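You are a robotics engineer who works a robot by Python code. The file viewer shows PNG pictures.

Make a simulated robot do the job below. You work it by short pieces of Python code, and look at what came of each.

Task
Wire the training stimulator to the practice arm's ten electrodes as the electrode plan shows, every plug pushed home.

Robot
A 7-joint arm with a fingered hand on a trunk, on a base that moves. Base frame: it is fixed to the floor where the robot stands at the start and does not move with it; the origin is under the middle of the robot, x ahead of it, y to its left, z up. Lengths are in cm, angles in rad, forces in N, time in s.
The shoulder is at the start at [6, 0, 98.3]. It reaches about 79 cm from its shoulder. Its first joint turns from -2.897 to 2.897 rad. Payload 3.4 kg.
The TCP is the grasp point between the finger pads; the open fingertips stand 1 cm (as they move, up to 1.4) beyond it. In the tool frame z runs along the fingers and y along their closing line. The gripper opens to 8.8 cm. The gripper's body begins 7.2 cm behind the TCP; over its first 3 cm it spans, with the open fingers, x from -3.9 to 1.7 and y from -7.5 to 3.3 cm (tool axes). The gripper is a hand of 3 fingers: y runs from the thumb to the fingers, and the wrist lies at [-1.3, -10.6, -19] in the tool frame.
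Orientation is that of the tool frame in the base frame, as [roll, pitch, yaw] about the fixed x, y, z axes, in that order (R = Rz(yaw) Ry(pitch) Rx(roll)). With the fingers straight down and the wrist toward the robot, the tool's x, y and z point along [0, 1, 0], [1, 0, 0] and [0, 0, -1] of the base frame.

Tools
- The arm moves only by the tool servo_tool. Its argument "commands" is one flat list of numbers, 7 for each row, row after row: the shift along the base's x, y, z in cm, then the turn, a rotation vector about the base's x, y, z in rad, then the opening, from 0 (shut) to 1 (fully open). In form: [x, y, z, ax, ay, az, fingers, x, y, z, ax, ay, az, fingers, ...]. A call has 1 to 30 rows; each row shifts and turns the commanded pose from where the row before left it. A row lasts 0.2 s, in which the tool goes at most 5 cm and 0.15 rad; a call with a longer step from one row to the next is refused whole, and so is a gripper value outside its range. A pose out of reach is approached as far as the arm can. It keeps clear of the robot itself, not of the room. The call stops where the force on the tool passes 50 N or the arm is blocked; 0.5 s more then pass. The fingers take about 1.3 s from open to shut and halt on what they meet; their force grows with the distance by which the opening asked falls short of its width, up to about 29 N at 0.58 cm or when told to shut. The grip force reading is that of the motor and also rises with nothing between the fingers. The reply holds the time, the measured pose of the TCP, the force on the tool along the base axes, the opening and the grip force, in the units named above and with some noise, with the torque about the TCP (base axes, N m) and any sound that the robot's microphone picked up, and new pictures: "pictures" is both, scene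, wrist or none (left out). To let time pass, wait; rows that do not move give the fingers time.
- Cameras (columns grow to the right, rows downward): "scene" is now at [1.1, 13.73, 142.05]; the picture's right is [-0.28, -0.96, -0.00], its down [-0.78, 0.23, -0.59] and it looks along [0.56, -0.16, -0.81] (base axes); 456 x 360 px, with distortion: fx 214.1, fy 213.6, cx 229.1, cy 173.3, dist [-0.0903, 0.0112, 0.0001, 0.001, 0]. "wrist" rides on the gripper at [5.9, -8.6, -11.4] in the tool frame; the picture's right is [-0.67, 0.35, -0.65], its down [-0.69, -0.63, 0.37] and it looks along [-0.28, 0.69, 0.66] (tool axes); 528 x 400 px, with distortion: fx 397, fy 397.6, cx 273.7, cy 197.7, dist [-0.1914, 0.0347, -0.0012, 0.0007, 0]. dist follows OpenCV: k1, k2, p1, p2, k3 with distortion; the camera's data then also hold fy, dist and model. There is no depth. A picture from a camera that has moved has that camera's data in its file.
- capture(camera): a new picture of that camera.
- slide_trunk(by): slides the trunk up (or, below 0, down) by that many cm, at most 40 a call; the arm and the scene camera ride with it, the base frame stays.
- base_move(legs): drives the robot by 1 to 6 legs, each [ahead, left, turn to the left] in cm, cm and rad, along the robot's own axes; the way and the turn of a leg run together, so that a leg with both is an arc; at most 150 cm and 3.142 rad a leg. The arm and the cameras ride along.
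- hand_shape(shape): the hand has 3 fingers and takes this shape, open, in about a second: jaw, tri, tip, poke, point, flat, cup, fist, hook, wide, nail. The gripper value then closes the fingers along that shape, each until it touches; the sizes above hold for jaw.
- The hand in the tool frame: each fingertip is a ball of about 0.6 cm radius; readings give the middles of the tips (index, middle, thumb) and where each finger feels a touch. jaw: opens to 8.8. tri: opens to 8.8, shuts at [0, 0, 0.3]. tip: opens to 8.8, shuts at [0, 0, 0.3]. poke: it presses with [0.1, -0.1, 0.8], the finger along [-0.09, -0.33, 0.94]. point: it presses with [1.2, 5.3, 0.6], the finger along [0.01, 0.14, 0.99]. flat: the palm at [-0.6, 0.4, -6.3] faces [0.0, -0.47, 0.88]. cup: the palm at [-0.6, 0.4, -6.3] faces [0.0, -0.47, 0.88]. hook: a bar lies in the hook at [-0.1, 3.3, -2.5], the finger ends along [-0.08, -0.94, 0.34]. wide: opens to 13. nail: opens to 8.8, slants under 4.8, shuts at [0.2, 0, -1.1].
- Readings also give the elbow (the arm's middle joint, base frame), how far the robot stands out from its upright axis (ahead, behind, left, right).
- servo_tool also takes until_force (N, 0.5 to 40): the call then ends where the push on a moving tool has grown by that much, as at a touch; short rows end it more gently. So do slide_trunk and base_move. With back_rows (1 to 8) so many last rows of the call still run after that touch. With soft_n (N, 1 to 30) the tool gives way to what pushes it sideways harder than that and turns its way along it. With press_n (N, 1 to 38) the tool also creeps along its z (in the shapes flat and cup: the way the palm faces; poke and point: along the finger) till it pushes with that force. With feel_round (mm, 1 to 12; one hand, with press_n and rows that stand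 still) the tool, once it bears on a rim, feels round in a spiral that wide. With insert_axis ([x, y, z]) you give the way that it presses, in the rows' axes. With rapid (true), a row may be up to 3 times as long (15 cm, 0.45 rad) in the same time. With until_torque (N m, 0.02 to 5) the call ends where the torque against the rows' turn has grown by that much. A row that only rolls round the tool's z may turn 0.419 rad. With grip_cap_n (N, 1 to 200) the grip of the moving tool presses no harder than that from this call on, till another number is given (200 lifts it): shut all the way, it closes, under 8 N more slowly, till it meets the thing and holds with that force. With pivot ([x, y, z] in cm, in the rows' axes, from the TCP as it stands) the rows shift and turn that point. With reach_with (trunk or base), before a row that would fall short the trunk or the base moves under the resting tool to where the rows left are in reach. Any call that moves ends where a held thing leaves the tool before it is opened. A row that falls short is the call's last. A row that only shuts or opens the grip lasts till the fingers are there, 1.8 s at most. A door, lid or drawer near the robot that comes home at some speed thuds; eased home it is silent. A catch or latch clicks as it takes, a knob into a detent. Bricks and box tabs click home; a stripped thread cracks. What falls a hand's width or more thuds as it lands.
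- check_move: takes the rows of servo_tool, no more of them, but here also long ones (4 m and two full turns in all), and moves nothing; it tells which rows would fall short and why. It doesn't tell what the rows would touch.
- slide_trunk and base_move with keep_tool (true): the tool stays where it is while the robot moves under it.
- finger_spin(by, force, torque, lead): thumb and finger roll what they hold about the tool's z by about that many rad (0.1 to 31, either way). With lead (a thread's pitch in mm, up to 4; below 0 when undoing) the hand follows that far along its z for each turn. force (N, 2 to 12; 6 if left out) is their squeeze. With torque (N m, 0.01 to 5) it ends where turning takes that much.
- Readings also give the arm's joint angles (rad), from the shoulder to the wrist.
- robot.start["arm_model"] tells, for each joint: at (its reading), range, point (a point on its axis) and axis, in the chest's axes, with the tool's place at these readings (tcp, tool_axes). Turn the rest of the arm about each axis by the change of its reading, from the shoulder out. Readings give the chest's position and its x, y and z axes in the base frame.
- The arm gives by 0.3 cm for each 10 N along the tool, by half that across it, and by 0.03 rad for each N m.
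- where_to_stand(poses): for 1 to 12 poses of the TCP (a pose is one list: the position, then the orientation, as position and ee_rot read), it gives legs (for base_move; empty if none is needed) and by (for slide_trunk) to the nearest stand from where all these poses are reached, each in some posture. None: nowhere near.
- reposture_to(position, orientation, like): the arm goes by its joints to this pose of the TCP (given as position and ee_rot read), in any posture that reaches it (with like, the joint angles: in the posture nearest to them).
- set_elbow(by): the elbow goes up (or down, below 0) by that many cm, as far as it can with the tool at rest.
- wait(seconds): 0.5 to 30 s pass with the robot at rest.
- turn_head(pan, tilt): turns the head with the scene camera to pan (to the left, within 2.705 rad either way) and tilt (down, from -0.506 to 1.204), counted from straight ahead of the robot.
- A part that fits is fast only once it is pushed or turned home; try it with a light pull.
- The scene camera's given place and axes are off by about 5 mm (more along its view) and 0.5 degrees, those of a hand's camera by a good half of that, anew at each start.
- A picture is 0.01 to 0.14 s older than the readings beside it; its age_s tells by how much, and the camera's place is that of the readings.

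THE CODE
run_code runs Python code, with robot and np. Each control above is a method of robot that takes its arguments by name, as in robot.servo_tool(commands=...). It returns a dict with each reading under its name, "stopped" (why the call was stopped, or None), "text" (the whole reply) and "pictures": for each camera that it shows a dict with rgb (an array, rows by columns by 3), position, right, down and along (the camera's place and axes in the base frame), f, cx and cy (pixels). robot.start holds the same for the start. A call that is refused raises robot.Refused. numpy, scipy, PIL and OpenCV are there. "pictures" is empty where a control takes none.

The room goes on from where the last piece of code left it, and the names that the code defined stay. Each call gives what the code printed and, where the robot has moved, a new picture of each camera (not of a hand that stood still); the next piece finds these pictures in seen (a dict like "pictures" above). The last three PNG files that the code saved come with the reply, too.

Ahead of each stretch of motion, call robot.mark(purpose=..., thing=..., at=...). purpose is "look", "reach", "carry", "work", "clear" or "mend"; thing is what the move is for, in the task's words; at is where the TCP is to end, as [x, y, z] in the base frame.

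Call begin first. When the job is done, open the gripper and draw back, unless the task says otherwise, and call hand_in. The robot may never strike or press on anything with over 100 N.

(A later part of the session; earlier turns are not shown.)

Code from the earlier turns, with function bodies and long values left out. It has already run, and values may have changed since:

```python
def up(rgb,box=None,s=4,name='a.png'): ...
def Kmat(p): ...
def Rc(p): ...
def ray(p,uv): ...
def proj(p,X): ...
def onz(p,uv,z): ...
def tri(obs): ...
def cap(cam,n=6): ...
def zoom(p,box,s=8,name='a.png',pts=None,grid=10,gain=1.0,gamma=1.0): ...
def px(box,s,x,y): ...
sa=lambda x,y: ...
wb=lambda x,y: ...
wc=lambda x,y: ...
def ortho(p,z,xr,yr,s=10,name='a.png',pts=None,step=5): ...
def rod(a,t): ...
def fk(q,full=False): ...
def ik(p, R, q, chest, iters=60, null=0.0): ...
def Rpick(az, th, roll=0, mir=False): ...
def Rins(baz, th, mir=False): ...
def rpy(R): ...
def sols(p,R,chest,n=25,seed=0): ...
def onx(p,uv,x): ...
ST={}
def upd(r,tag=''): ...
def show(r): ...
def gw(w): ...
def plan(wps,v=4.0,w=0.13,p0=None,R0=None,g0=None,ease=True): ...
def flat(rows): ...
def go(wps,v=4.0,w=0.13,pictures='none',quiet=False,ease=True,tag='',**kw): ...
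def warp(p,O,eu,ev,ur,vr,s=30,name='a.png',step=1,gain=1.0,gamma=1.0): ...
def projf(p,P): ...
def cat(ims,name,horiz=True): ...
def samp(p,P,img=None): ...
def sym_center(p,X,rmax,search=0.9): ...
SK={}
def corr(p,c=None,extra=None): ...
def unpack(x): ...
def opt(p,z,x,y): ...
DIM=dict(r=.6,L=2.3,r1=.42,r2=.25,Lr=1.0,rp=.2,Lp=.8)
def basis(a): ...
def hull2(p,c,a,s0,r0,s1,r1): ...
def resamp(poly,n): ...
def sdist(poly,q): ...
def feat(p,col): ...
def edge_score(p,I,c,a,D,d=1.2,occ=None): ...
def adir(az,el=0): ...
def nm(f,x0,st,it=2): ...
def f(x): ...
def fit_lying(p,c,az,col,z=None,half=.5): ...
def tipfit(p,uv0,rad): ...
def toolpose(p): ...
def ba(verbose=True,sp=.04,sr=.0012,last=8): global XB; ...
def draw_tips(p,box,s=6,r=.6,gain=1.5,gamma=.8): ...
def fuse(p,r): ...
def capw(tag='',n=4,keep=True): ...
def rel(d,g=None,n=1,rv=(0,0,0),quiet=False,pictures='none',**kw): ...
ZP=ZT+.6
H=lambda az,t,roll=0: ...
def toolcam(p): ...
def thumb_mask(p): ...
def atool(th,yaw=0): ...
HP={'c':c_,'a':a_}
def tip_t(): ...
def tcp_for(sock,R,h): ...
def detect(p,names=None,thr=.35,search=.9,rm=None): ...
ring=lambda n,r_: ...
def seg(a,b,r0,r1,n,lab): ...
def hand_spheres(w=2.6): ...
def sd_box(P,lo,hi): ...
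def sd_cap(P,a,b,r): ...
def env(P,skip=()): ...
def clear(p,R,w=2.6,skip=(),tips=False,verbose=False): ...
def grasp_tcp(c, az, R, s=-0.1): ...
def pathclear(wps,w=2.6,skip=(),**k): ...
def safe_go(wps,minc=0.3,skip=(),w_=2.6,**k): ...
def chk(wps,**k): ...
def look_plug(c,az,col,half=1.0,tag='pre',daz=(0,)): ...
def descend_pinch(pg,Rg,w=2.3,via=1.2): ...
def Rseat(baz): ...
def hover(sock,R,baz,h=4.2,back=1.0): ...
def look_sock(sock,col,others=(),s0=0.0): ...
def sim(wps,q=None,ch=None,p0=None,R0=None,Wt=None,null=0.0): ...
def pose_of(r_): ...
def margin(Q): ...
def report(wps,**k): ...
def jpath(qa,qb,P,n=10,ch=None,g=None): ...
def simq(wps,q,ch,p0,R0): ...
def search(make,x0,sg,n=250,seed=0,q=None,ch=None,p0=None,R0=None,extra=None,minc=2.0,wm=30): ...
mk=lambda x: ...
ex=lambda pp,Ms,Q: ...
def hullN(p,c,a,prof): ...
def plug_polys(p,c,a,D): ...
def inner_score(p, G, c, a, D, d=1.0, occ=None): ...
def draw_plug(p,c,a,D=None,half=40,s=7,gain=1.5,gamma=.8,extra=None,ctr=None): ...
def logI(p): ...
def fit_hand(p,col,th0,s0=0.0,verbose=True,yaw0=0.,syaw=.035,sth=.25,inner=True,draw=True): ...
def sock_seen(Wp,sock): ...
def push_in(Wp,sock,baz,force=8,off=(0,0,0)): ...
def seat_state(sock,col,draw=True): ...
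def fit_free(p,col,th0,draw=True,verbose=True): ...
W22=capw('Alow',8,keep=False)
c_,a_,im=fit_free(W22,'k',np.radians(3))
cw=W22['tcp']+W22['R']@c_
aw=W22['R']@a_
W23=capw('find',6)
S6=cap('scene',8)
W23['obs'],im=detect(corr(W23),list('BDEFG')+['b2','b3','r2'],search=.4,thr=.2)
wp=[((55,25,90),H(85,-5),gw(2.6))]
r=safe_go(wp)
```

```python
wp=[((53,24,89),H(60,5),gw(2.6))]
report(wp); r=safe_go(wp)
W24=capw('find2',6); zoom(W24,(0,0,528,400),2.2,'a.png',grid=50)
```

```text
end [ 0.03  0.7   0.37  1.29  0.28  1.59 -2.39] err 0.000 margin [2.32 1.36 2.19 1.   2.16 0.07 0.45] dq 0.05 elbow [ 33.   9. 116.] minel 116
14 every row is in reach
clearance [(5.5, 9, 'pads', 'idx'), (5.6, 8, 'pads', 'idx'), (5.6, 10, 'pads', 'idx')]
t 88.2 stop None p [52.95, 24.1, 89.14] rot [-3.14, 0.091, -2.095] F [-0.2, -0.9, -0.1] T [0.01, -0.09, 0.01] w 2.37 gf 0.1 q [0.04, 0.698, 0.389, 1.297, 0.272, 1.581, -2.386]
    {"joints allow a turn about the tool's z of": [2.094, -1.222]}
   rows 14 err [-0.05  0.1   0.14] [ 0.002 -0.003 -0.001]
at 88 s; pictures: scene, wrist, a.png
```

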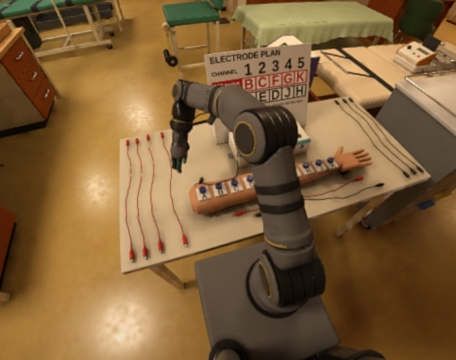

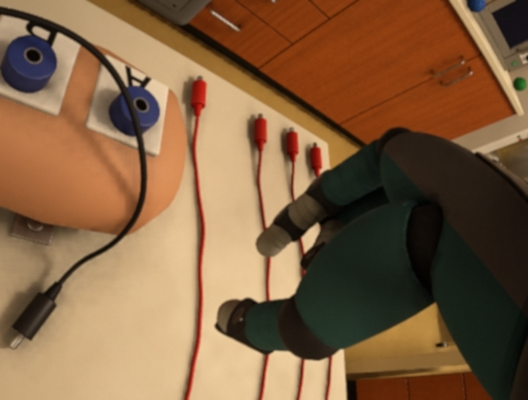

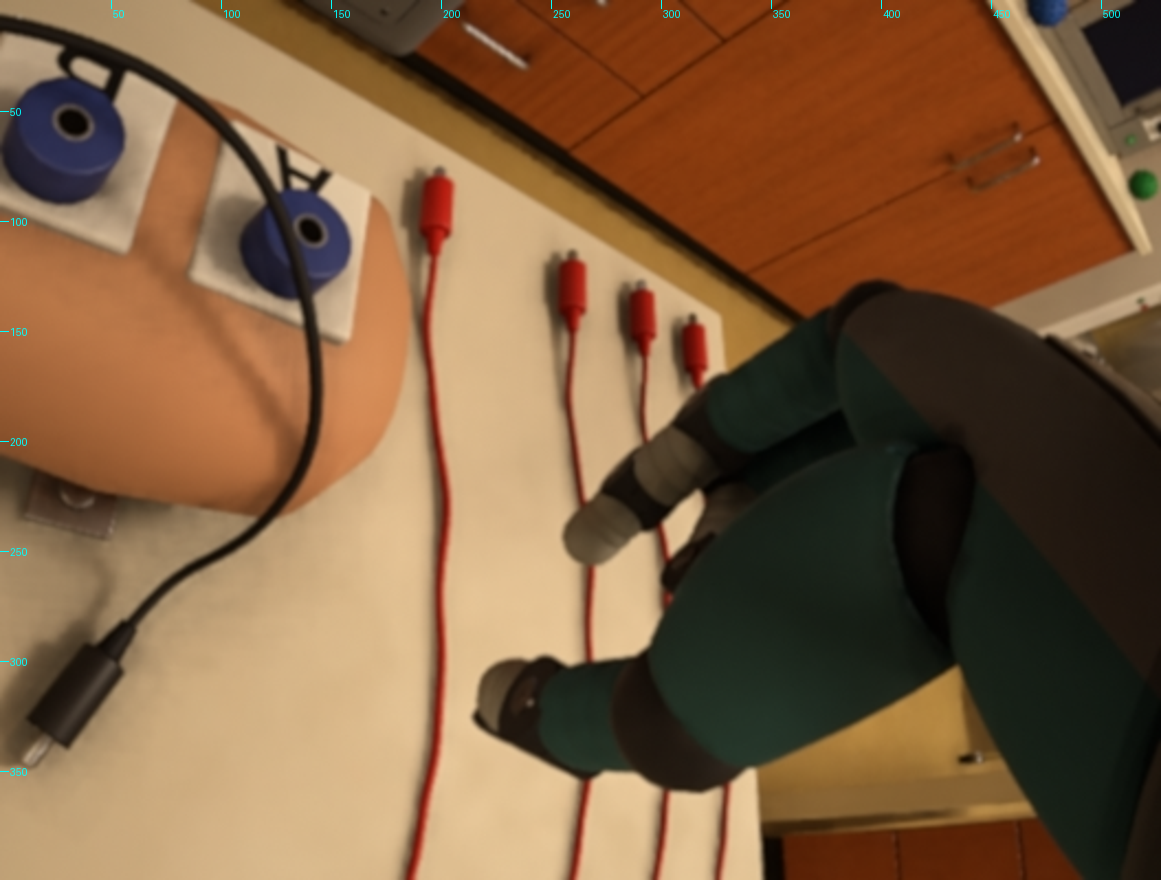

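```python
W24['obs'],im=detect(corr(W24),['A','B'],search=.4,thr=.3); ba(sp=.06,sr=.0015,last=3)
q=corr(W24); a0=onz(q,(52,295),ZP); a1=onz(q,(21,334),ZP); az=np.arctan2(*(a1-a0)[1::-1]); c2,az2,fv=fit_lying(q,(a0+a1)/2,az,'k'); az2=np.degrees(az2); print(c2,az2,fv)
cat([draw_plug(q,c2,adir(np.radians(az2)),half=50,s=5),im],'a.png',False)
for th in (0,10,20,30,40):
    for roll in (-10,0,10):
        R=H(az2,th,roll); print(th,roll,clear(grasp_tcp(c2,az2,R),R,2.3,verbose=True))
for th in (20,30,40):
    for roll in (-10,0,10):
        R=Rpick(az2,th,roll,True); print('mir',th,roll,clear(grasp_tcp(c2,az2,R),R,2.3,verbose=True))
```

```text
cost 8.724704631547464 231
XB [60.839 -0.233 82.512  0.014  5.493  4.804 45.302 19.58   0.014  5.203 85.71  85.63  85.312 85.326 85.102 84.745 84.876 84.714 84.42  83.972]
sd [0.05  0.048 0.075 0.003 0.014 0.031 0.045 0.05  0.002 0.01  0.052 0.051]
w [-0.035 -0.144 -0.232 -0.001  0.005  0.003] [0.056 0.058 0.059 0.002 0.002 0.002]
s [ 0.242  0.174  0.698 -0.001  0.004 -0.004]
{'K5L': array([53.546, 20.33 , 76.541])} [0.062 0.074 0.078]
Ahover 1 [ 0.214 -0.985] [0. 0.]
find 6 [0.17  0.361] [0.201 0.11 ]
find2 2 [-0.337 -0.   ] [0.128 0.038]
[54.262 19.093 76.53 ] -28.36406796098417 -75.45629682365758
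0 -10 [(1.5, 'table', 'idx'), (1.7, 'parm', 'thb'), (2.0, 'pads', 'cam')]
0 0 [(0.6, 'pads', 'cam'), (1.2, 'parm', 'thb'), (2.0, 'table', 'idx')]
0 10 [(-0.9, 'pads', 'cam'), (0.6, 'parm', 'thb'), (2.0, 'table', 'thb')]
10 -10 [(1.0, 'pads', 'cam'), (1.0, 'parm', 'thb'), (1.4, 'table', 'idx')]
10 0 [(-0.3, 'pads', 'cam'), (0.4, 'parm', 'thb'), (1.9, 'table', 'idx')]
10 10 [(-0.9, 'pads', 'cam'), (-0.1, 'parm', 'thb'), (2.0, 'table', 'thb')]
20 -10 [(0.1, 'pads', 'cam'), (0.3, 'parm', 'thb'), (1.3, 'table', 'idx')]
20 0 [(-0.7, 'pads', 'cam'), (-0.3, 'parm', 'thb'), (1.8, 'table', 'idx')]
20 10 [(-1.3, 'pads', 'cam'), (-0.8, 'parm', 'thb'), (1.9, 'table', 'thb')]
30 -10 [(-1.0, 'pads', 'cam'), (-0.5, 'parm', 'thb'), (1.2, 'table', 'idx')]
30 0 [(-1.1, 'parm', 'thb'), (-0.8, 'pads', 'palm'), (1.7, 'table', 'idx')]
30 10 [(-1.8, 'pads', 'wrist'), (-1.8, 'parm', 'thb'), (1.7, 'table', 'thb')]
40 -10 [(-1.5, 'pads', 'palm'), (-1.4, 'parm', 'thb'), (1.0, 'table', 'idx')]
40 0 [(-2.1, 'parm', 'thb'), (-2.0, 'pads', 'palm'), (1.5, 'table', 'idx')]
40 10 [(-2.8, 'pads', 'wrist'), (-2.7, 'parm', 'thb'), (1.5, 'table', 'thb')]
mir 20 -10 [(-0.9, 'parm', 'palm'), (1.4, 'pads', 'palm'), (1.8, 'table', 'thb')]
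mir 20 0 [(-1.4, 'parm', 'palm'), (0.9, 'pads', 'palm'), (1.9, 'table', 'idx')]
mir 20 10 [(-2.0, 'parm', 'palm'), (0.4, 'pads', 'palm'), (1.4, 'table', 'idx')]
mir 30 -10 [(-2.3, 'parm', 'palm'), (0.5, 'pads', 'palm'), (1.6, 'table', 'thb')]
mir 30 0 [(-2.7, 'parm', 'palm'), (0.2, 'pads', 'palm'), (1.8, 'table', 'idx')]
mir 30 10 [(-3.3, 'parm', 'palm'), (-0.2, 'pads', 'palm'), (1.3, 'table', 'idx')]
mir 40 -10 [(-3.7, 'parm', 'palm'), (0.5, 'pads', 'palm'), (1.4, 'table', 'thb')]
mir 40 0 [(-4.2, 'parm', 'palm'), (0.2, 'pads', 'palm'), (1.6, 'table', 'mid')]
mir 40 10 [(-4.9, 'parm', 'palm'), (-0.0, 'pads', 'palm'), (1.1, 'table', 'idx')]
at 88 s; pictures: a.png
```

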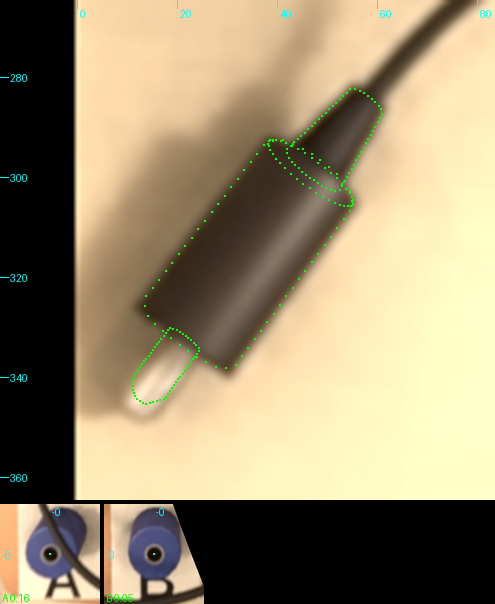

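```python
DIM.update(Lp=.92,rp=.21)
def tip_t(): return HP['c']+HP['a']*(DIM['L']/2+DIM['Lp'])
def descend_pinch(pg,Rg,w=2.3,via=1.2,capn=12):
    rows,_,_=plan([(pg+[0,0,via],Rg,gw(w))],v=1.6,w=.1,ease=False)
    rows=np.r_[rows,[[0,0,-(via+.08)/3,0,0,0,gw(w)]]*3]
    r=upd(robot.servo_tool(commands=flat(rows),pictures='none',until_force=3),'descend'); ST['g']=gw(w); print('down',r['position'],r['wrist_force'],r.get('touch'),bool(r['stopped']))
    if ST['p'][2]>pg[2]+.4: raise RuntimeError('stopped high')
    r=rel((0,0,0),g=0,n=1,grip_cap_n=capn,quiet=True); print('pinch w',r['grip_width'],'gf',r['grasp_force'],'F',r['wrist_force'],r['fingertips'],r.get('touch'))
    return r
Rg=H(az2,3,-6); pg=grasp_tcp(c2,az2,Rg); print(clear(pg,Rg,2.3,verbose=True))
robot.mark(purpose='mend',thing='black lead plug that slipped out: pick it up',at=list(pg))
wp=[((55.5,21,86),H(10,3,-3),gw(2.3)),(pg+[0.3,0,4.5],Rg,gw(2.3))]; report(wp); r=safe_go(wp)
c2,az2,Wp=look_plug(c2,az2,'k',half=.45)
```

```text
[(1.1, 'pads', 'cam'), (1.3, 'parm', 'thb'), (1.7, 'table', 'idx')]
end [ 0.08  0.37  0.2   2.    0.72  0.53 -1.59] err 0.000 margin [2.73 1.37 2.19 0.56 2.14 0.46 0.65] dq 0.06 elbow [ 27.   8. 121.] minel 116
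13 every row is in reach
clearance [(2.7, 13, 'parm', 'thb'), (3.1, 12, 'parm', 'thb'), (3.9, 11, 'parm', 'thb')]
t 91.4 stop None p [54.54, 19.2, 81.49] rot [-3.033, 0.049, 2.651] F [0.6, 0.5, 0.0] T [0.03, -0.02, -0.02] w 2.25 gf 0.0 q [0.108, 0.38, 0.223, 2.004, 0.712, 0.532, -1.587]
    {"joints allow a turn about the tool's z of": [0.698, -2.793]}
   rows 13 err [-0.026 -0.043 -0.03 ] [-0.002  0.004 -0.001]
plug [54.547 19.063 76.53 ] az -30.8 score 79.6
at 91 s; pictures: scene, wrist, a.png
```

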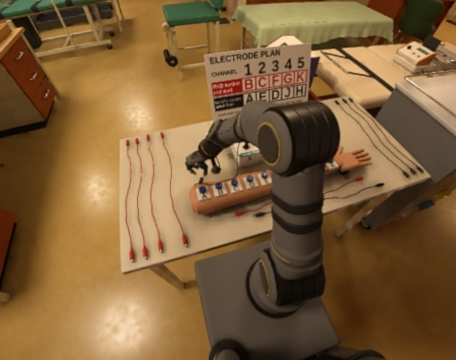

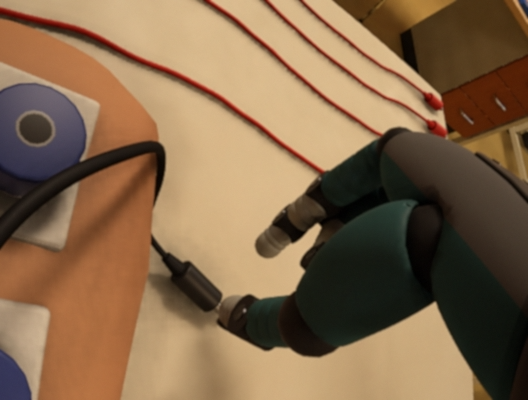

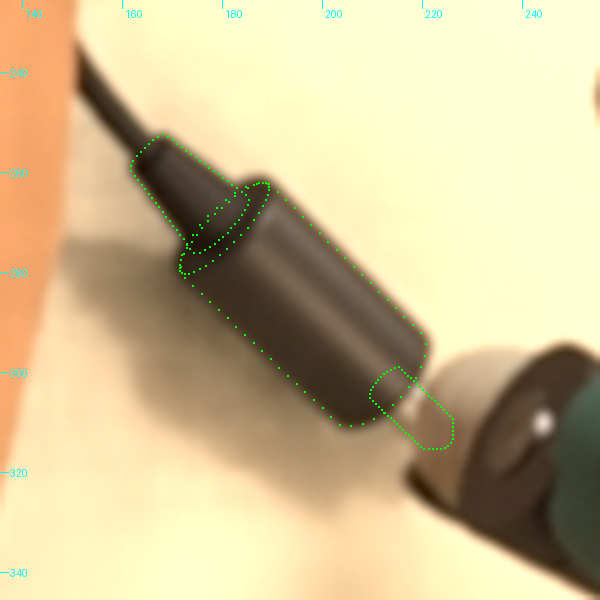

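```python
def fit3d(views,c,az,col,el=0.):
    qs=[corr(v) for v in views]; Is=[feat(v,col) for v in views]
    f=lambda x:-sum(edge_score(q_,I,x[:3],adir(x[3],x[4]),DIM) for q_,I in zip(qs,Is))
    x,fv=min((nm(f,np.r_[c+[0,0,dz],np.radians(az),e],[.1,.1,.1,.1,.1]) for dz,e in((0,0),(.2,-.2),(.3,-.35))),key=lambda t:t[1])
    print('c',x[:3],'az %.1f el %.1f score %.1f'%(np.degrees(x[3]),np.degrees(x[4]),-fv))
    cat([draw_plug(q_,x[:3],adir(x[3],x[4]),half=45,s=6) for q_ in qs],'a.png'); return x[:3],np.degrees(x[3]),np.degrees(x[4])
c3,az3,el3=fit3d([W24,Wp],np.array([54.4,19.05,ZP]),-29,'k')
```

```text
c [54.321 18.979 76.945] az -28.0 el -5.7 score 162.3
at 91 s; pictures: a.png
```

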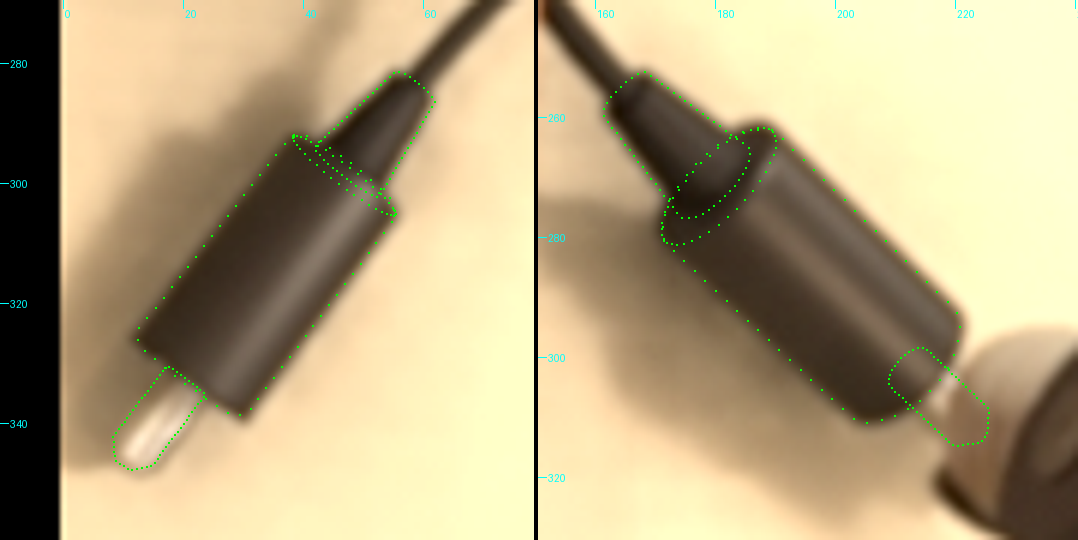

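```python
Rg=H(-28.5,3,-6); pg=grasp_tcp(np.array([54.38,19.0]),-28.5,Rg)+[0,0,.2]
r=descend_pinch(pg,Rg)
wp=[(pg+[.5,0,5],Rg,0),((57,20,92),H(-5,3),0),((61,23,91),H(15,3),0)]
r=safe_go(wp,minc=.5); print(r['fingertips'])
Wp=capw('lift',keep=False); c_,a_,im=fit_hand(Wp,'k',np.radians(8),inner=False); im.save('a.png')
```

```text
down [54.61, 19.38, 77.22] [-0.1, -1.0, 0.3] [[0.28, 1.87, 1.05], None, None] False
pinch w 0.89 gf 11.6 F [-0.4, -0.1, 0.2] [[0.14, 0.87, 0.28], [-0.68, -0.35, -4.43], [-0.05, -0.99, 0.23]] [[0.07, 0.53, 0.31], None, [-0.05, -0.71, 0.35]]
9 every row is in reach
clearance [(2.3, 1, 'parm', 'thb'), (3.4, 2, 'parm', 'thb'), (5.6, 3, 'parm', 'thb')]
t 97.5 stop None p [60.83, 22.96, 90.91] rot [3.14, 0.046, -2.879] F [0.2, -0.4, 0.0] T [-0.02, 0.03, -0.03] w 0.88 gf 12.1 q [0.068, 0.71, 0.265, 1.189, 0.492, 1.335, -1.845]
    {'touch': [[0.13, 0.51, 0.32], None, [0.03, -0.59, 0.44]], "joints allow a turn about the tool's z of": [1.396, -0.698]}
   rows 9 err [-0.17 -0.04 -0.09] [-0.     0.007  0.001]
[[0.14, 0.87, 0.28], [-0.66, -0.2, -4.85], [-0.05, -0.99, 0.23]]
in hand: s 0.14 n 0.43 y 0.01 th 1.6 yaw 0.3 score 80.2 c [-0.088 -0.052  0.684] tip [-2.182 -0.04   0.742]
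at 98 s; pictures: scene, wrist, a.png
```

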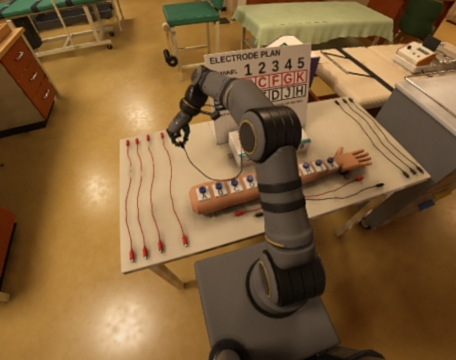

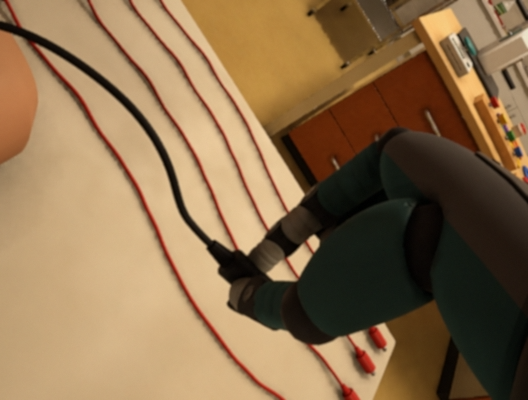

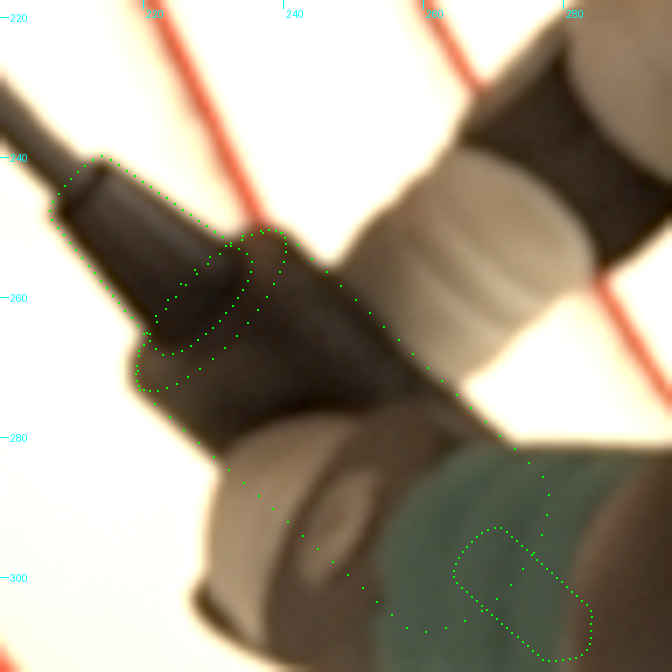

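```python
TH=40
R40=H(20,TH); print(clear(grasp_tcp([63.5,23.5],20,R40),R40,2.3,verbose=True))
robot.mark(purpose='mend',thing='black lead plug: lay it in the open for a steeper grip',at=[63.5,23.5,77.2])
r=go([((63.5,23.5,79),H(20,2),0)],v=3.5,quiet=True)
r=rel((0,0,-1.85),n=4,until_force=2.5)
pl=ST['p']+ST['R']@c_; print(pl)
r=rel((0,0,0),g=gw(2.3),n=1,quiet=True)
pg=grasp_tcp(pl,20,R40)
r=go([(ST['p']+[0,0,.8],H(20,8),None),(pg+[-.5,-.2,2.2],R40,None)],v=2)
c2,az2,Wp=look_plug(pl,20,'k',half=.75,daz=(-15,0,15))
```

```text
[(1.5, 'table', 'idx'), (2.5, 'parm', 'cam'), (5.5, 'box', 'cam')]
t 100.7 stop stopped in row 4: the force on the tool changed by as much as was asked; the commanded pose now lies on the row's line, as far along as the tool got p [63.44, 23.34, 77.38] rot [3.14, 0.04, -2.799] F [-1.5, -0.1, 0.9] T [0.0, 0.01, -0.02] w 0.85 gf 11.8 q [0.028, 1.091, 0.262, 0.981, 0.428, 1.243, -1.99]
    {'touch': [[0.07, 0.6, 0.41], None, [0.03, -0.5, 0.41]], "joints allow a turn about the tool's z of": [1.745, -0.349], 'stopped in row 4': "the force on the tool changed by as much as was asked; the commanded pose now lies on the row's line, as far along as the tool got"}
[63.566 23.331 76.7  ]
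t 104.4 stop None p [62.81, 23.01, 79.2] rot [-3.139, 0.698, -2.785] F [-0.6, 0.0, -0.3] T [0.02, -0.02, 0.01] w 2.58 gf 0.1 q [0.534, 0.841, 0.705, 1.756, 0.775, 0.536, -2.911]
    {"joints allow a turn about the tool's z of": [1.047, -4.189]}
   rows 6 err [ 0.036 -0.121  0.015] [-0.002 -0.001  0.006]
plug [63.618 23.996 76.53 ] az 37.2 score 65.5
at 104 s; pictures: scene, wrist, a.png
```

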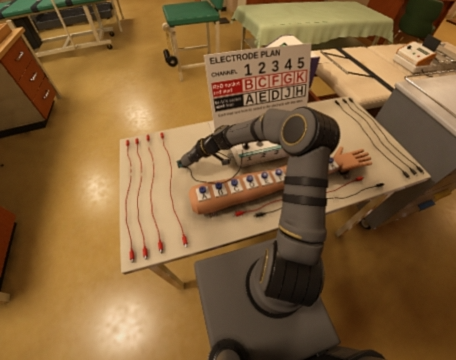

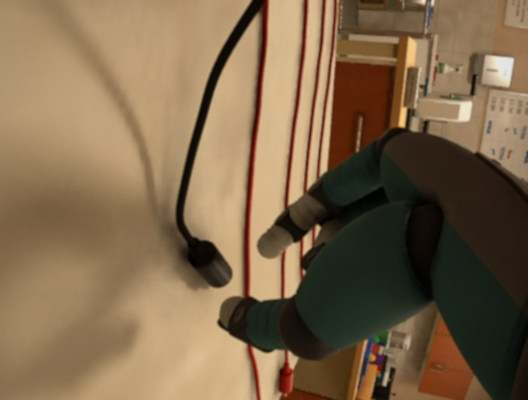

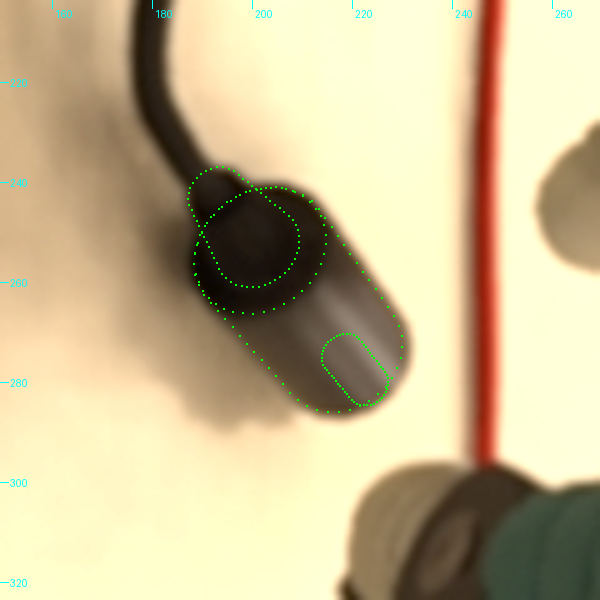

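```python
S7=cap('scene',10)
draw_plug(corr(S7),c2,adir(np.radians(az2)),half=22,s=14,gain=1.2).save('b.png')
for th in (40,35):
    R=H(az2,th); pg=grasp_tcp(c2,az2,R); print(th,clear(pg,R,2.3,verbose=True)); wp=[(pg+[0,0,1.2],R,None),(pg,R,None)]; report(wp); chk(wp)
```

```text
40 [(1.5, 'table', 'idx'), (3.8, 'box', 'cam'), (4.8, 'plugs', 'wrist')]
end [ 0.41  1.    0.6   1.48  0.58  0.84 -2.93] err 0.000 margin [2.36 1.06 1.89 0.87 2.13 1.17 0.07] dq 0.07 elbow [ 37.   0. 110.] minel 110
4 every row is in reach
35 [(1.6, 'table', 'idx'), (4.1, 'box', 'cam'), (6.1, 'plugs', 'wrist')]
end [ 0.34  0.99  0.54  1.42  0.54  0.89 -2.8 ] err 0.000 margin [2.38 1.07 1.91 0.88 2.15 1.11 0.13] dq 0.09 elbow [ 37.   2. 110.] minel 110
4 every row is in reach
at 104 s; pictures: scene, wrist, b.png
```

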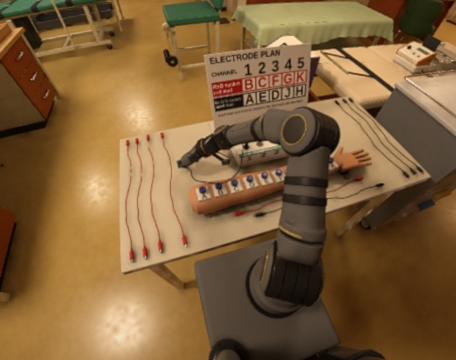

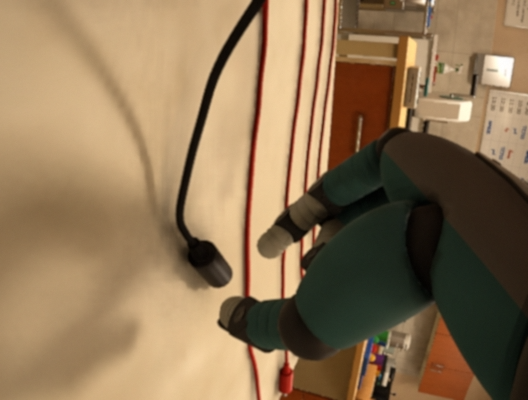

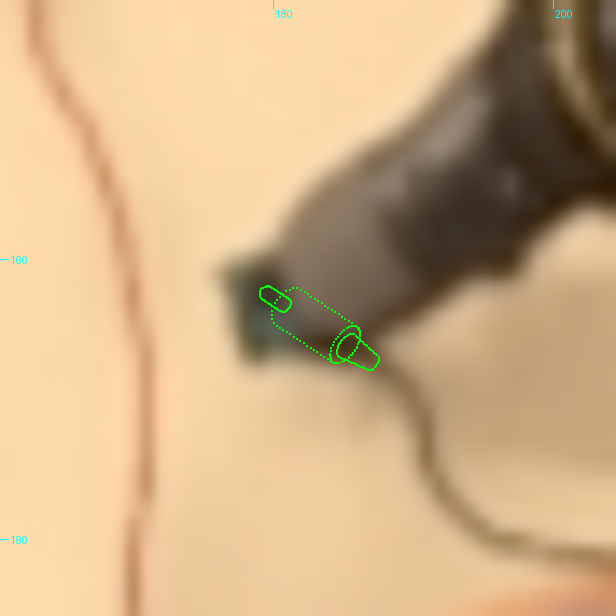

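```python
Rg=H(az2,40); pg=grasp_tcp(c2,az2,Rg)
robot.mark(purpose='reach',thing='black lead of channel 1, free plug',at=list(pg))
def descend(pg,Rg,w=2.3,via=1.2,over=.08):
    rows,_,_=plan([(pg+[0,0,via],Rg,gw(w))],v=1.6,w=.1,ease=False)
    rows=np.r_[rows,[[0,0,-(via+over)/3,0,0,0,gw(w)]]*3]
    r=upd(robot.servo_tool(commands=flat(rows),pictures='none',until_force=3),'descend'); ST['g']=gw(w); print('down err',ST['p']-pg,'F',r['wrist_force'],r.get('touch'),bool(r['stopped']))
    return r
def pinch(capn=12):
    r=rel((0,0,0),g=0,n=1,grip_cap_n=capn,quiet=True); print('pinch w',r['grip_width'],'gf',r['grasp_force'],'F',r['wrist_force'],r['fingertips'],r.get('touch')); return r
r=descend(pg,Rg)
c4,az4,Wq=look_plug(c2,az2,'k',half=.3); print('in tool',Wq['R'].T@(c4-Wq['tcp']),Wq['tips'])
c3,az3,el3=fit3d([Wp,Wq],c4,az4,'k')
```

```text
down err [-0.14   0.16   0.005] F [-0.1, -1.1, 3.5] [None, None, [0.18, -2.32, 1.1]] False
plug [63.517 24.24  76.53 ] az 38.4 score 51.9
in tool [0.101 0.002 0.523] [[-0.01  1.75  0.33]
 [-0.75 -0.36 -4.  ]
 [-0.08 -1.85  0.29]]
c [63.376 23.613 76.781] az 37.6 el 0.1 score 126.6
at 107 s; pictures: scene, wrist, a.png
```

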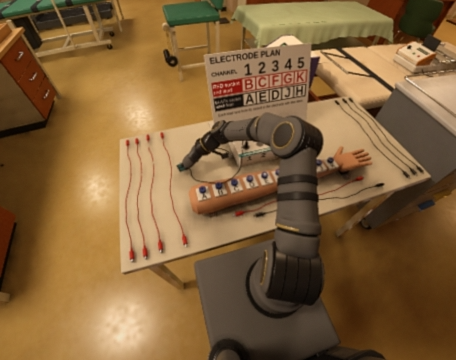

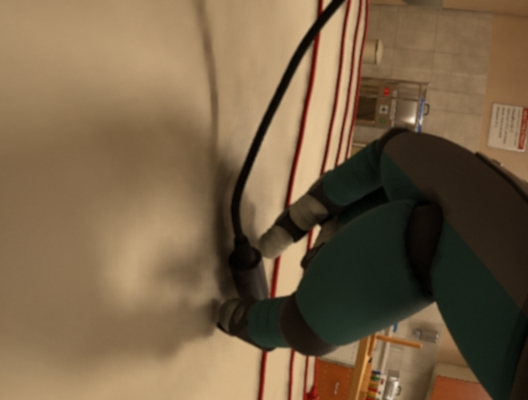

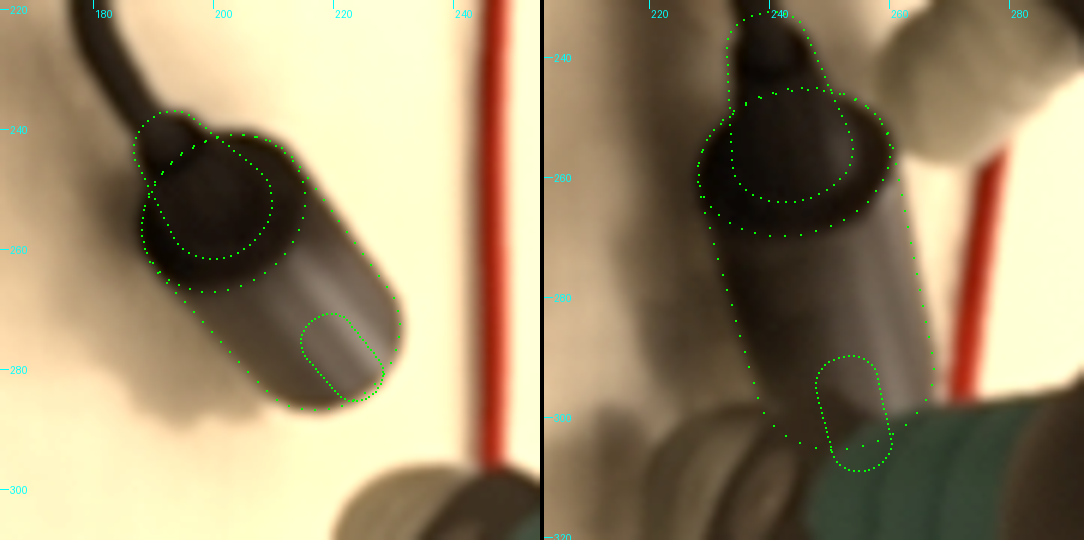

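```python
d=-adir(np.radians(38))*.2+[0,0,.05]
r=rel(d,n=1,quiet=True); r=pinch(12)
HP.update(c=np.array([.1,-.08,.35]),a=atool(np.radians(40)))
for baz in (180,165,150):
    Ri=Rseat(baz); ph=hover('A',Ri,baz,4.2,1.0); p1=ST['p']+[-1,-.3,5]
    ql=sim([(p1,Rg,0)])[0][-1]; qb,e=ik(ph,Ri,[-1.2,.6,-.3,2.1,-.9,1.5,-2.14],ST['ch'],60,.2)
    wp=[(p1,Rg,0)]+jpath(ql,qb,[p1,(57,23,90),(50,21.5,93.5),ph],g=0); wp[-1]=(ph,Ri,0); print(baz,qb)
    report(wp+[(tcp_for('A',Ri,-.9),Ri,0)]); chk(wp+[(tcp_for('A',Ri,-.9),Ri,0)]); print(pathclear(wp))
```

```text
pinch w 1.17 gf 6.4 F [0.5, 0.6, 1.8] [[-0.05, 1.03, 0.27], [-0.75, -0.36, -4.0], [0.02, -1.06, 0.25]] [[0.05, 0.83, 0.46], None, [0.15, -0.74, 0.37]]
180 [-1.169  0.002 -0.172  2.427 -1.064  1.292 -2.767]
end [-0.27  0.26  0.71  2.42 -1.25  1.32 -2.54] err 0.000 margin [2.33 1.06 1.8  0.13 1.61 0.4  0.06] dq 0.10 elbow [ 23.  13. 123.] minel 111
25 every row is in reach
[(3.7, 1, 'table', 'idx'), (5.5, 2, 'box', 'cam'), (5.7, 24, 'pads', 'thb')]
165 [-0.988  0.169 -0.011  2.22  -0.894  1.448 -2.709]
end [-0.34  0.4   0.64  2.22 -1.09  1.5  -2.49] err 0.000 margin [2.33 1.06 1.8  0.34 1.77 0.3  0.11] dq 0.08 elbow [ 26.  14. 121.] minel 111
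24 every row is in reach
[(3.8, 1, 'table', 'idx'), (5.6, 2, 'box', 'cam'), (5.7, 22, 'pads', 'thb')]
150 [-0.879  0.32   0.054  2.009 -0.758  1.608 -2.641]
end [-0.38  0.53  0.58  2.02 -0.95  1.65 -2.42] err 0.000 margin [2.33 1.06 1.8  0.54 1.91 0.19 0.19] dq 0.07 elbow [ 28.  16. 120.] minel 111
23 every row is in reach
[(3.7, 1, 'table', 'idx'), (5.6, 2, 'box', 'cam'), (5.7, 21, 'pads', 'thb')]
at 109 s; pictures: scene, wrist
```

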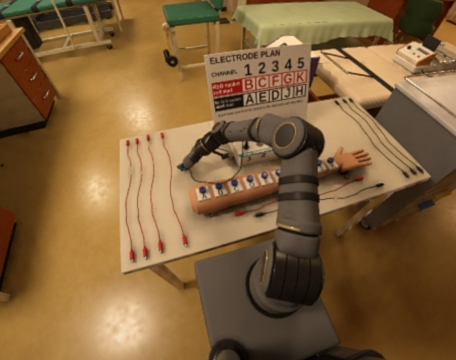

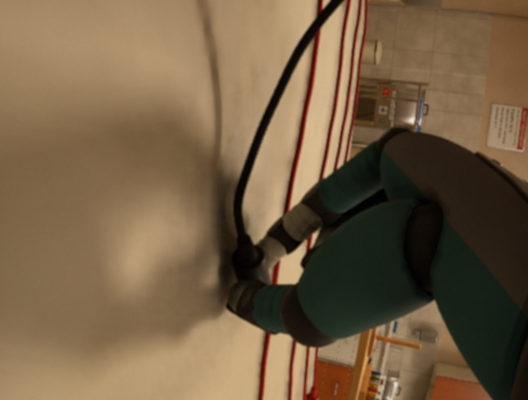

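```python
BAZ=160; Ri=Rseat(BAZ); ph=hover('A',Ri,BAZ,4.2,1.0); p1=ST['p']+[-1,-.3,5]
ql=sim([(p1,Rg,0)])[0][-1]; qb,e=ik(ph,Ri,[-.5,.4,.4,2.1,-1,1.5,-2.5],ST['ch'],60,.1)
wp=[(p1,Rg,0)]+jpath(ql,qb,[p1,(57,23,89.5),(50,21.5,92.5),ph],g=0); wp[-1]=(ph,Ri,0)
robot.mark(purpose='carry',thing='black lead of channel 1 to electrode A',at=list(tcp_for('A',Ri,0)))
r=safe_go(wp,w=.145); print(r['fingertips'])
def look_sock(sock,col,s0=0.0,others=()):
    Wp=capw(sock+'hover',6); q=corr(Wp)
    c_,a_,im1=fit_hand(Wp,col,np.arctan2(HP['a'][2],-HP['a'][0]),s0=s0,syaw=.06); HP.update(c=c_,a=a_)
    o,im=detect(q,[sock]+list(others),search=.45,thr=.3); Wp['obs']=o
    for n in o: print(n,onz(q,o[n],SK[n][2])-SK[n])
    cat([im1,im],'a.png',False); print('axis',Wp['R']@a_)
    return Wp
Wp=look_sock('A','k')
```

```text
22 every row is in reach
clearance [(3.7, 1, 'table', 'idx'), (5.6, 2, 'box', 'cam'), (5.7, 19, 'pads', 'idx')]
t 113.6 stop None p [43.85, 20.0, 92.22] rot [3.139, -0.868, -0.349] F [-1.0, 0.1, 0.5] T [0.02, 0.03, -0.01] w 0.94 gf 5.1 q [-0.298, 0.281, 0.709, 2.147, -0.951, 1.616, -2.604]
    {'touch': [[-0.02, 0.7, 0.24], None, [-0.06, -0.63, 0.12]], "joints allow a turn about the tool's z of": [2.443, -0.698]}
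   rows 20 err [-0.173  0.039  0.067] [ 0.     0.005 -0.002]
[[-0.03, 1.09, 0.3], [-0.7, -0.18, -4.9], [-0.01, -1.0, 0.21]]
in hand: s -0.11 n 0.13 y -0.03 th 42.6 yaw 2.5 score 73.9 c [0.149 0.01  0.278] tip [-1.392  0.102  1.695]
A [ 0.008 -0.005  0.   ]
axis [ 0.023 -0.057 -0.998]
at 114 s; pictures: scene, wrist, a.png
```

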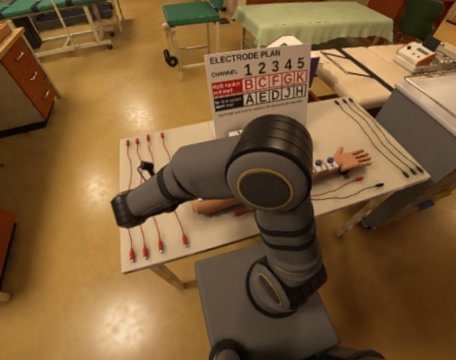

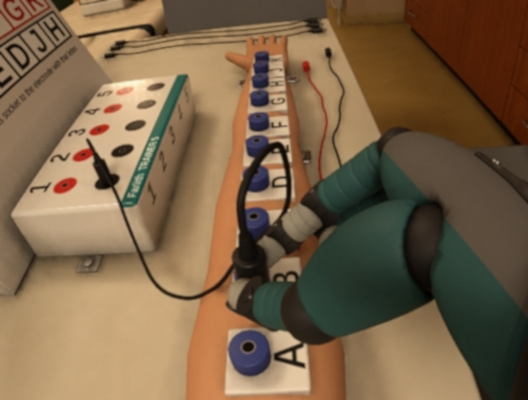

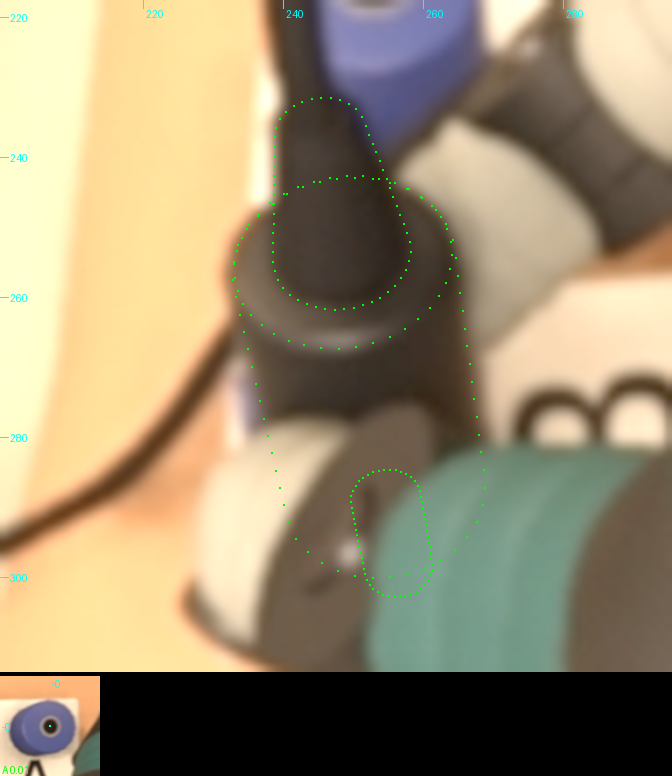

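```python
def push_in(Wp,sock,baz,force=2.5,off=(0,0,0),depth=1.5):
    Ri=Rseat(baz); s_=sock_seen(Wp,sock)+off; p_=s_-Ri@tip_t(); HP['face']=p_.copy(); HP['s']=s_
    rows,_,_=plan([(p_+[0,0,1.3],Ri,0),(p_+[0,0,.45],Ri,0)],v=1.5,w=.05,ease=False)
    n=int(round((.45+depth)/.15)); rows=np.r_[rows,[[0,0,-.15,0,0,0,0]]*n]
    r=upd(robot.servo_tool(commands=flat(rows),pictures='none',until_force=force),sock+' push')
    print('stopped',(r['stopped'] or '')[:20],'F',r['wrist_force'],'gf',r['grasp_force'],r['fingertips'],r.get('heard'),'TCP - face pose',ST['p']-p_); return r
def seat_state(sock,col,draw=True):
    Wp=capw(sock+'seat',5,keep=False); c_,a_,im=fit_hand(Wp,col,np.arctan2(HP['a'][2],-HP['a'][0]),yaw0=np.arcsin(HP['a'][1]),syaw=.12,s0=-.1)
    cw=Wp['tcp']+Wp['R']@c_; aw=Wp['R']@a_; print('pin - socket',cw+aw*(DIM['L']/2+DIM['Lp'])-SK[sock],'axis',aw,'TCP-face',Wp['tcp']-HP['face'])
    if draw: im.save('a.png')
    return Wp,c_,a_
robot.mark(purpose='work',thing='black lead plug into electrode A',at=list(tcp_for('A',Rseat(BAZ),-.9)))
r=push_in(Wp,'A',BAZ,2.5)
Wp,c_,a_=seat_state('A','k')
```

```text
stopped stopped in row 9: th F [-0.4, 0.6, -0.7] gf 8.7 [[0.12, 1.05, 0.34], [-0.7, -0.18, -4.9], [-0.01, -1.0, 0.21]] None TCP - face pose [-0.061  0.152 -0.154]
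in hand: s -0.12 n 0.04 y -0.03 th 46.3 yaw 6.3 score 72.9 c [ 0.169 -0.015  0.215] tip [-1.269  0.213  1.721]
pin - socket [ 0.026 -0.014 -0.05 ] axis [ 0.043 -0.085 -0.995] TCP-face [-0.046  0.134 -0.119]
at 117 s; pictures: scene, wrist, a.png
```

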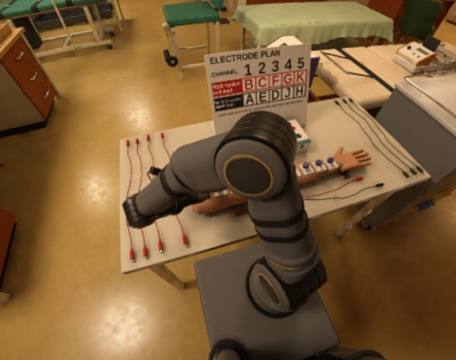

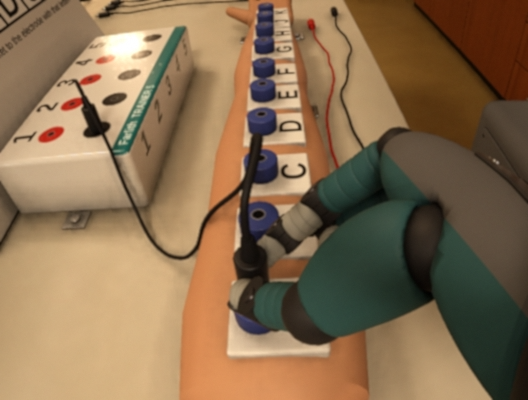

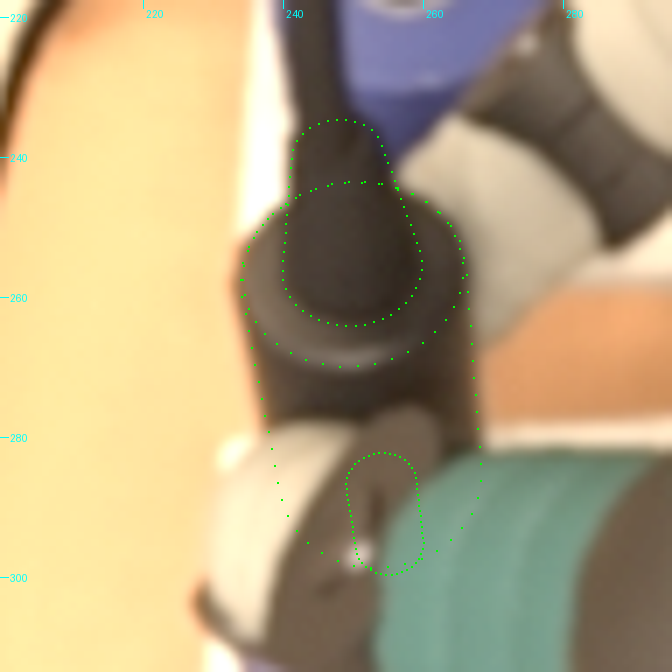

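```python
rows=[[.05,-.14,-.05,0,0,0,0]]+[[0,0,-.12,0,0,0,0]]*10
r=upd(robot.servo_tool(commands=flat(rows),pictures='none',until_force=6)); print((r['stopped'] or '')[:20],'F',r['wrist_force'],'gf',r['grasp_force'],r['fingertips'],r.get('heard'),ST['p']-HP['face'])
Wp,c_,a_=seat_state('A','k')
```

```text
stopped in row 7: th F [-0.2, -0.6, 2.4] gf 11.8 [[-0.06, 1.02, 0.26], [-0.7, -0.18, -4.9], [0.13, -0.98, 0.12]] None [-0.031 -0.128 -0.344]
in hand: s -0.18 n 0.16 y -0.02 th 44.0 yaw 1.6 score 78.4 c [ 0.273 -0.009  0.177] tip [-1.234  0.05   1.631]
pin - socket [ 0.04  -0.139 -0.185] axis [ 0.034  0.005 -0.999] TCP-face [-0.049 -0.157 -0.349]
at 119 s; pictures: scene, wrist, a.png
```

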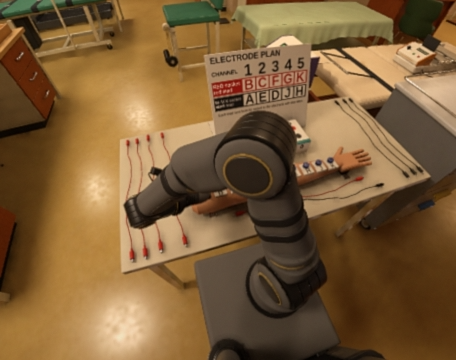

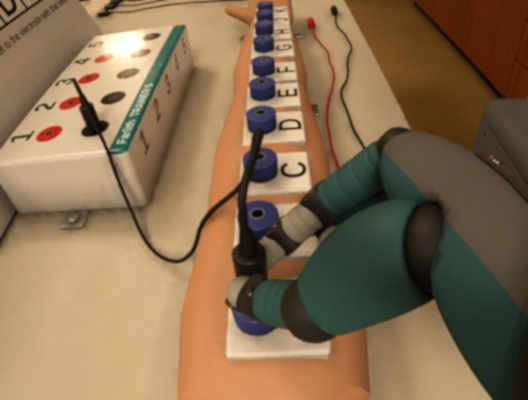

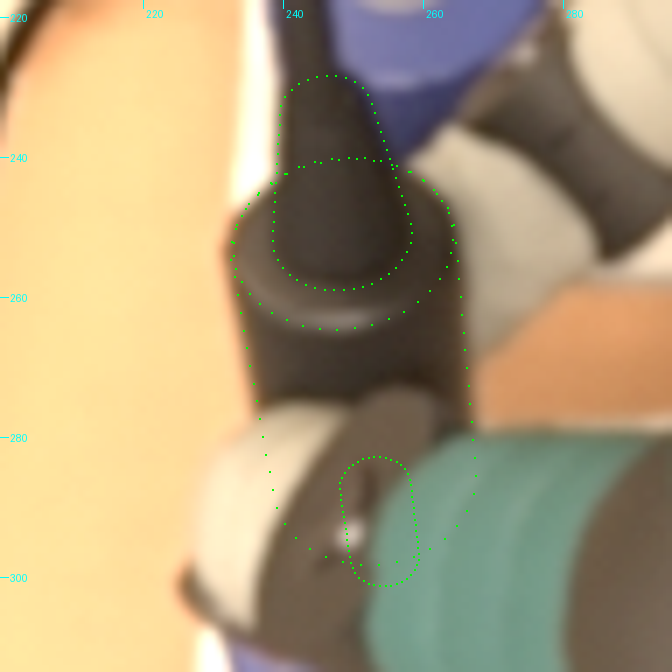

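```python
t0=ST['r']['t']
r=upd(robot.servo_tool(commands=flat([[0,0,0,0,0,0,0]]*3),pictures='none',press_n=12,feel_round=2,insert_axis=[0,0,-1],grip_cap_n=18))
print(r['t']-t0,r['stopped'],'F',r['wrist_force'],'gf',r['grasp_force'],r['fingertips'],r.get('heard'),r.get('the tool went since the first touch'),ST['p']-HP['face'])
Wp,c_,a_=seat_state('A','k')
```

```text
16.80000000000001 None F [0.9, 0.9, 6.1] gf 17.9 [[0.24, 0.88, 0.31], [-0.7, -0.18, -4.9], [0.2, -0.97, 0.19]] None [-0.18, 0.0, -0.28] [-0.281 -0.088 -0.734]
in hand: s -0.32 n 0.07 y -0.03 th 44.8 yaw 1.3 score 80.0 c [ 0.495 -0.08   0.072] tip [-0.99  -0.032  1.549]
pin - socket [-0.034 -0.075 -0.298] axis [ 0.072  0.003 -0.997] TCP-face [-0.284 -0.127 -0.712]
at 136 s; pictures: scene, wrist, a.png
```

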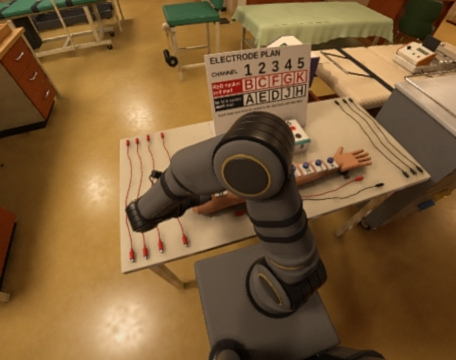

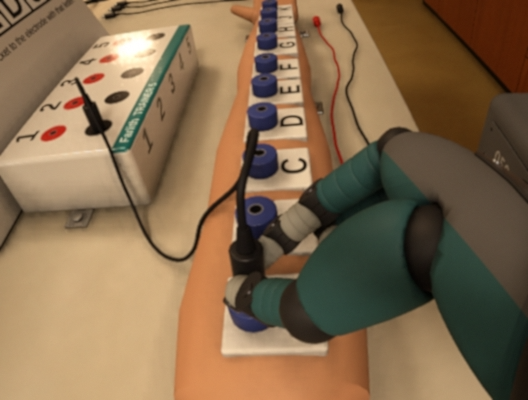

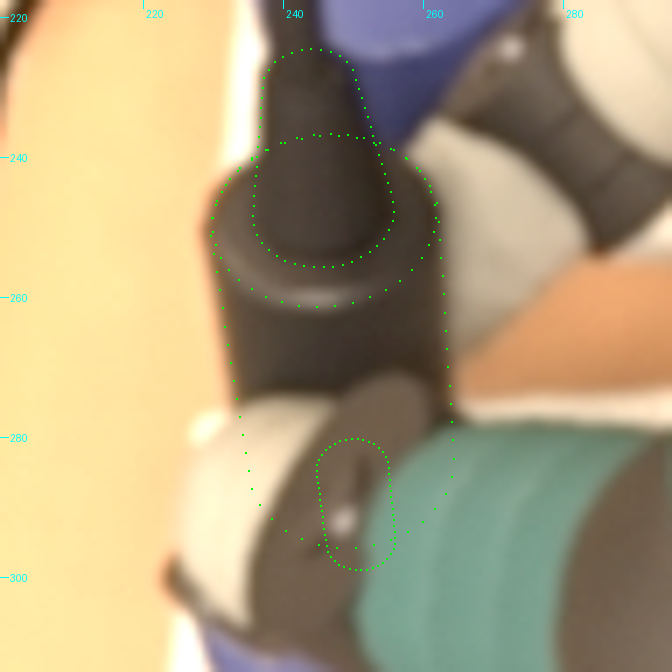

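```python
def st(r): print('d',(ST['p']-HP['face']).round(2),'F',r['wrist_force'],'T',r['torque'],'w',r['grip_width'],'gf',r['grasp_force'],r['fingertips'][0],r['fingertips'][2],r.get('heard'))
r=rel((.2,.05,0),n=1,quiet=True,grip_cap_n=26); st(r)
for i in range(5):
    r=rel((0,0,-.15),n=1,quiet=True); st(r)
    if r.get('heard') or r['wrist_force'][2]>15: break
Wp,c_,a_=seat_state('A','k')
```

```text
d [-0.14 -0.15 -0.76] F [-1.0, 0.8, 6.4] T [0.0, -0.02, 0.0] w 0.79 gf 25.9 [0.14, 0.83, 0.32] [0.18, -0.88, 0.24] None
d [-0.14 -0.15 -0.79] F [0.2, 1.1, 10.9] T [-0.01, -0.03, 0.04] w 0.77 gf 26.0 [0.14, 0.83, 0.32] [0.18, -0.88, 0.24] None
d [-0.28 -0.1  -0.86] F [0.5, -0.7, 15.5] T [-0.02, -0.05, 0.03] w 0.78 gf 25.6 [0.14, 0.83, 0.32] [0.18, -0.88, 0.24] None
in hand: s -0.55 n 0.04 y -0.02 th 45.6 yaw 0.8 score 76.6 c [ 0.574 -0.051 -0.087] tip [-0.892 -0.022  1.41 ]
pin - socket [-0.063 -0.071 -0.309] axis [ 0.091  0.005 -0.996] TCP-face [-0.273 -0.114 -0.89 ]
at 137 s; pictures: scene, wrist, a.png
```

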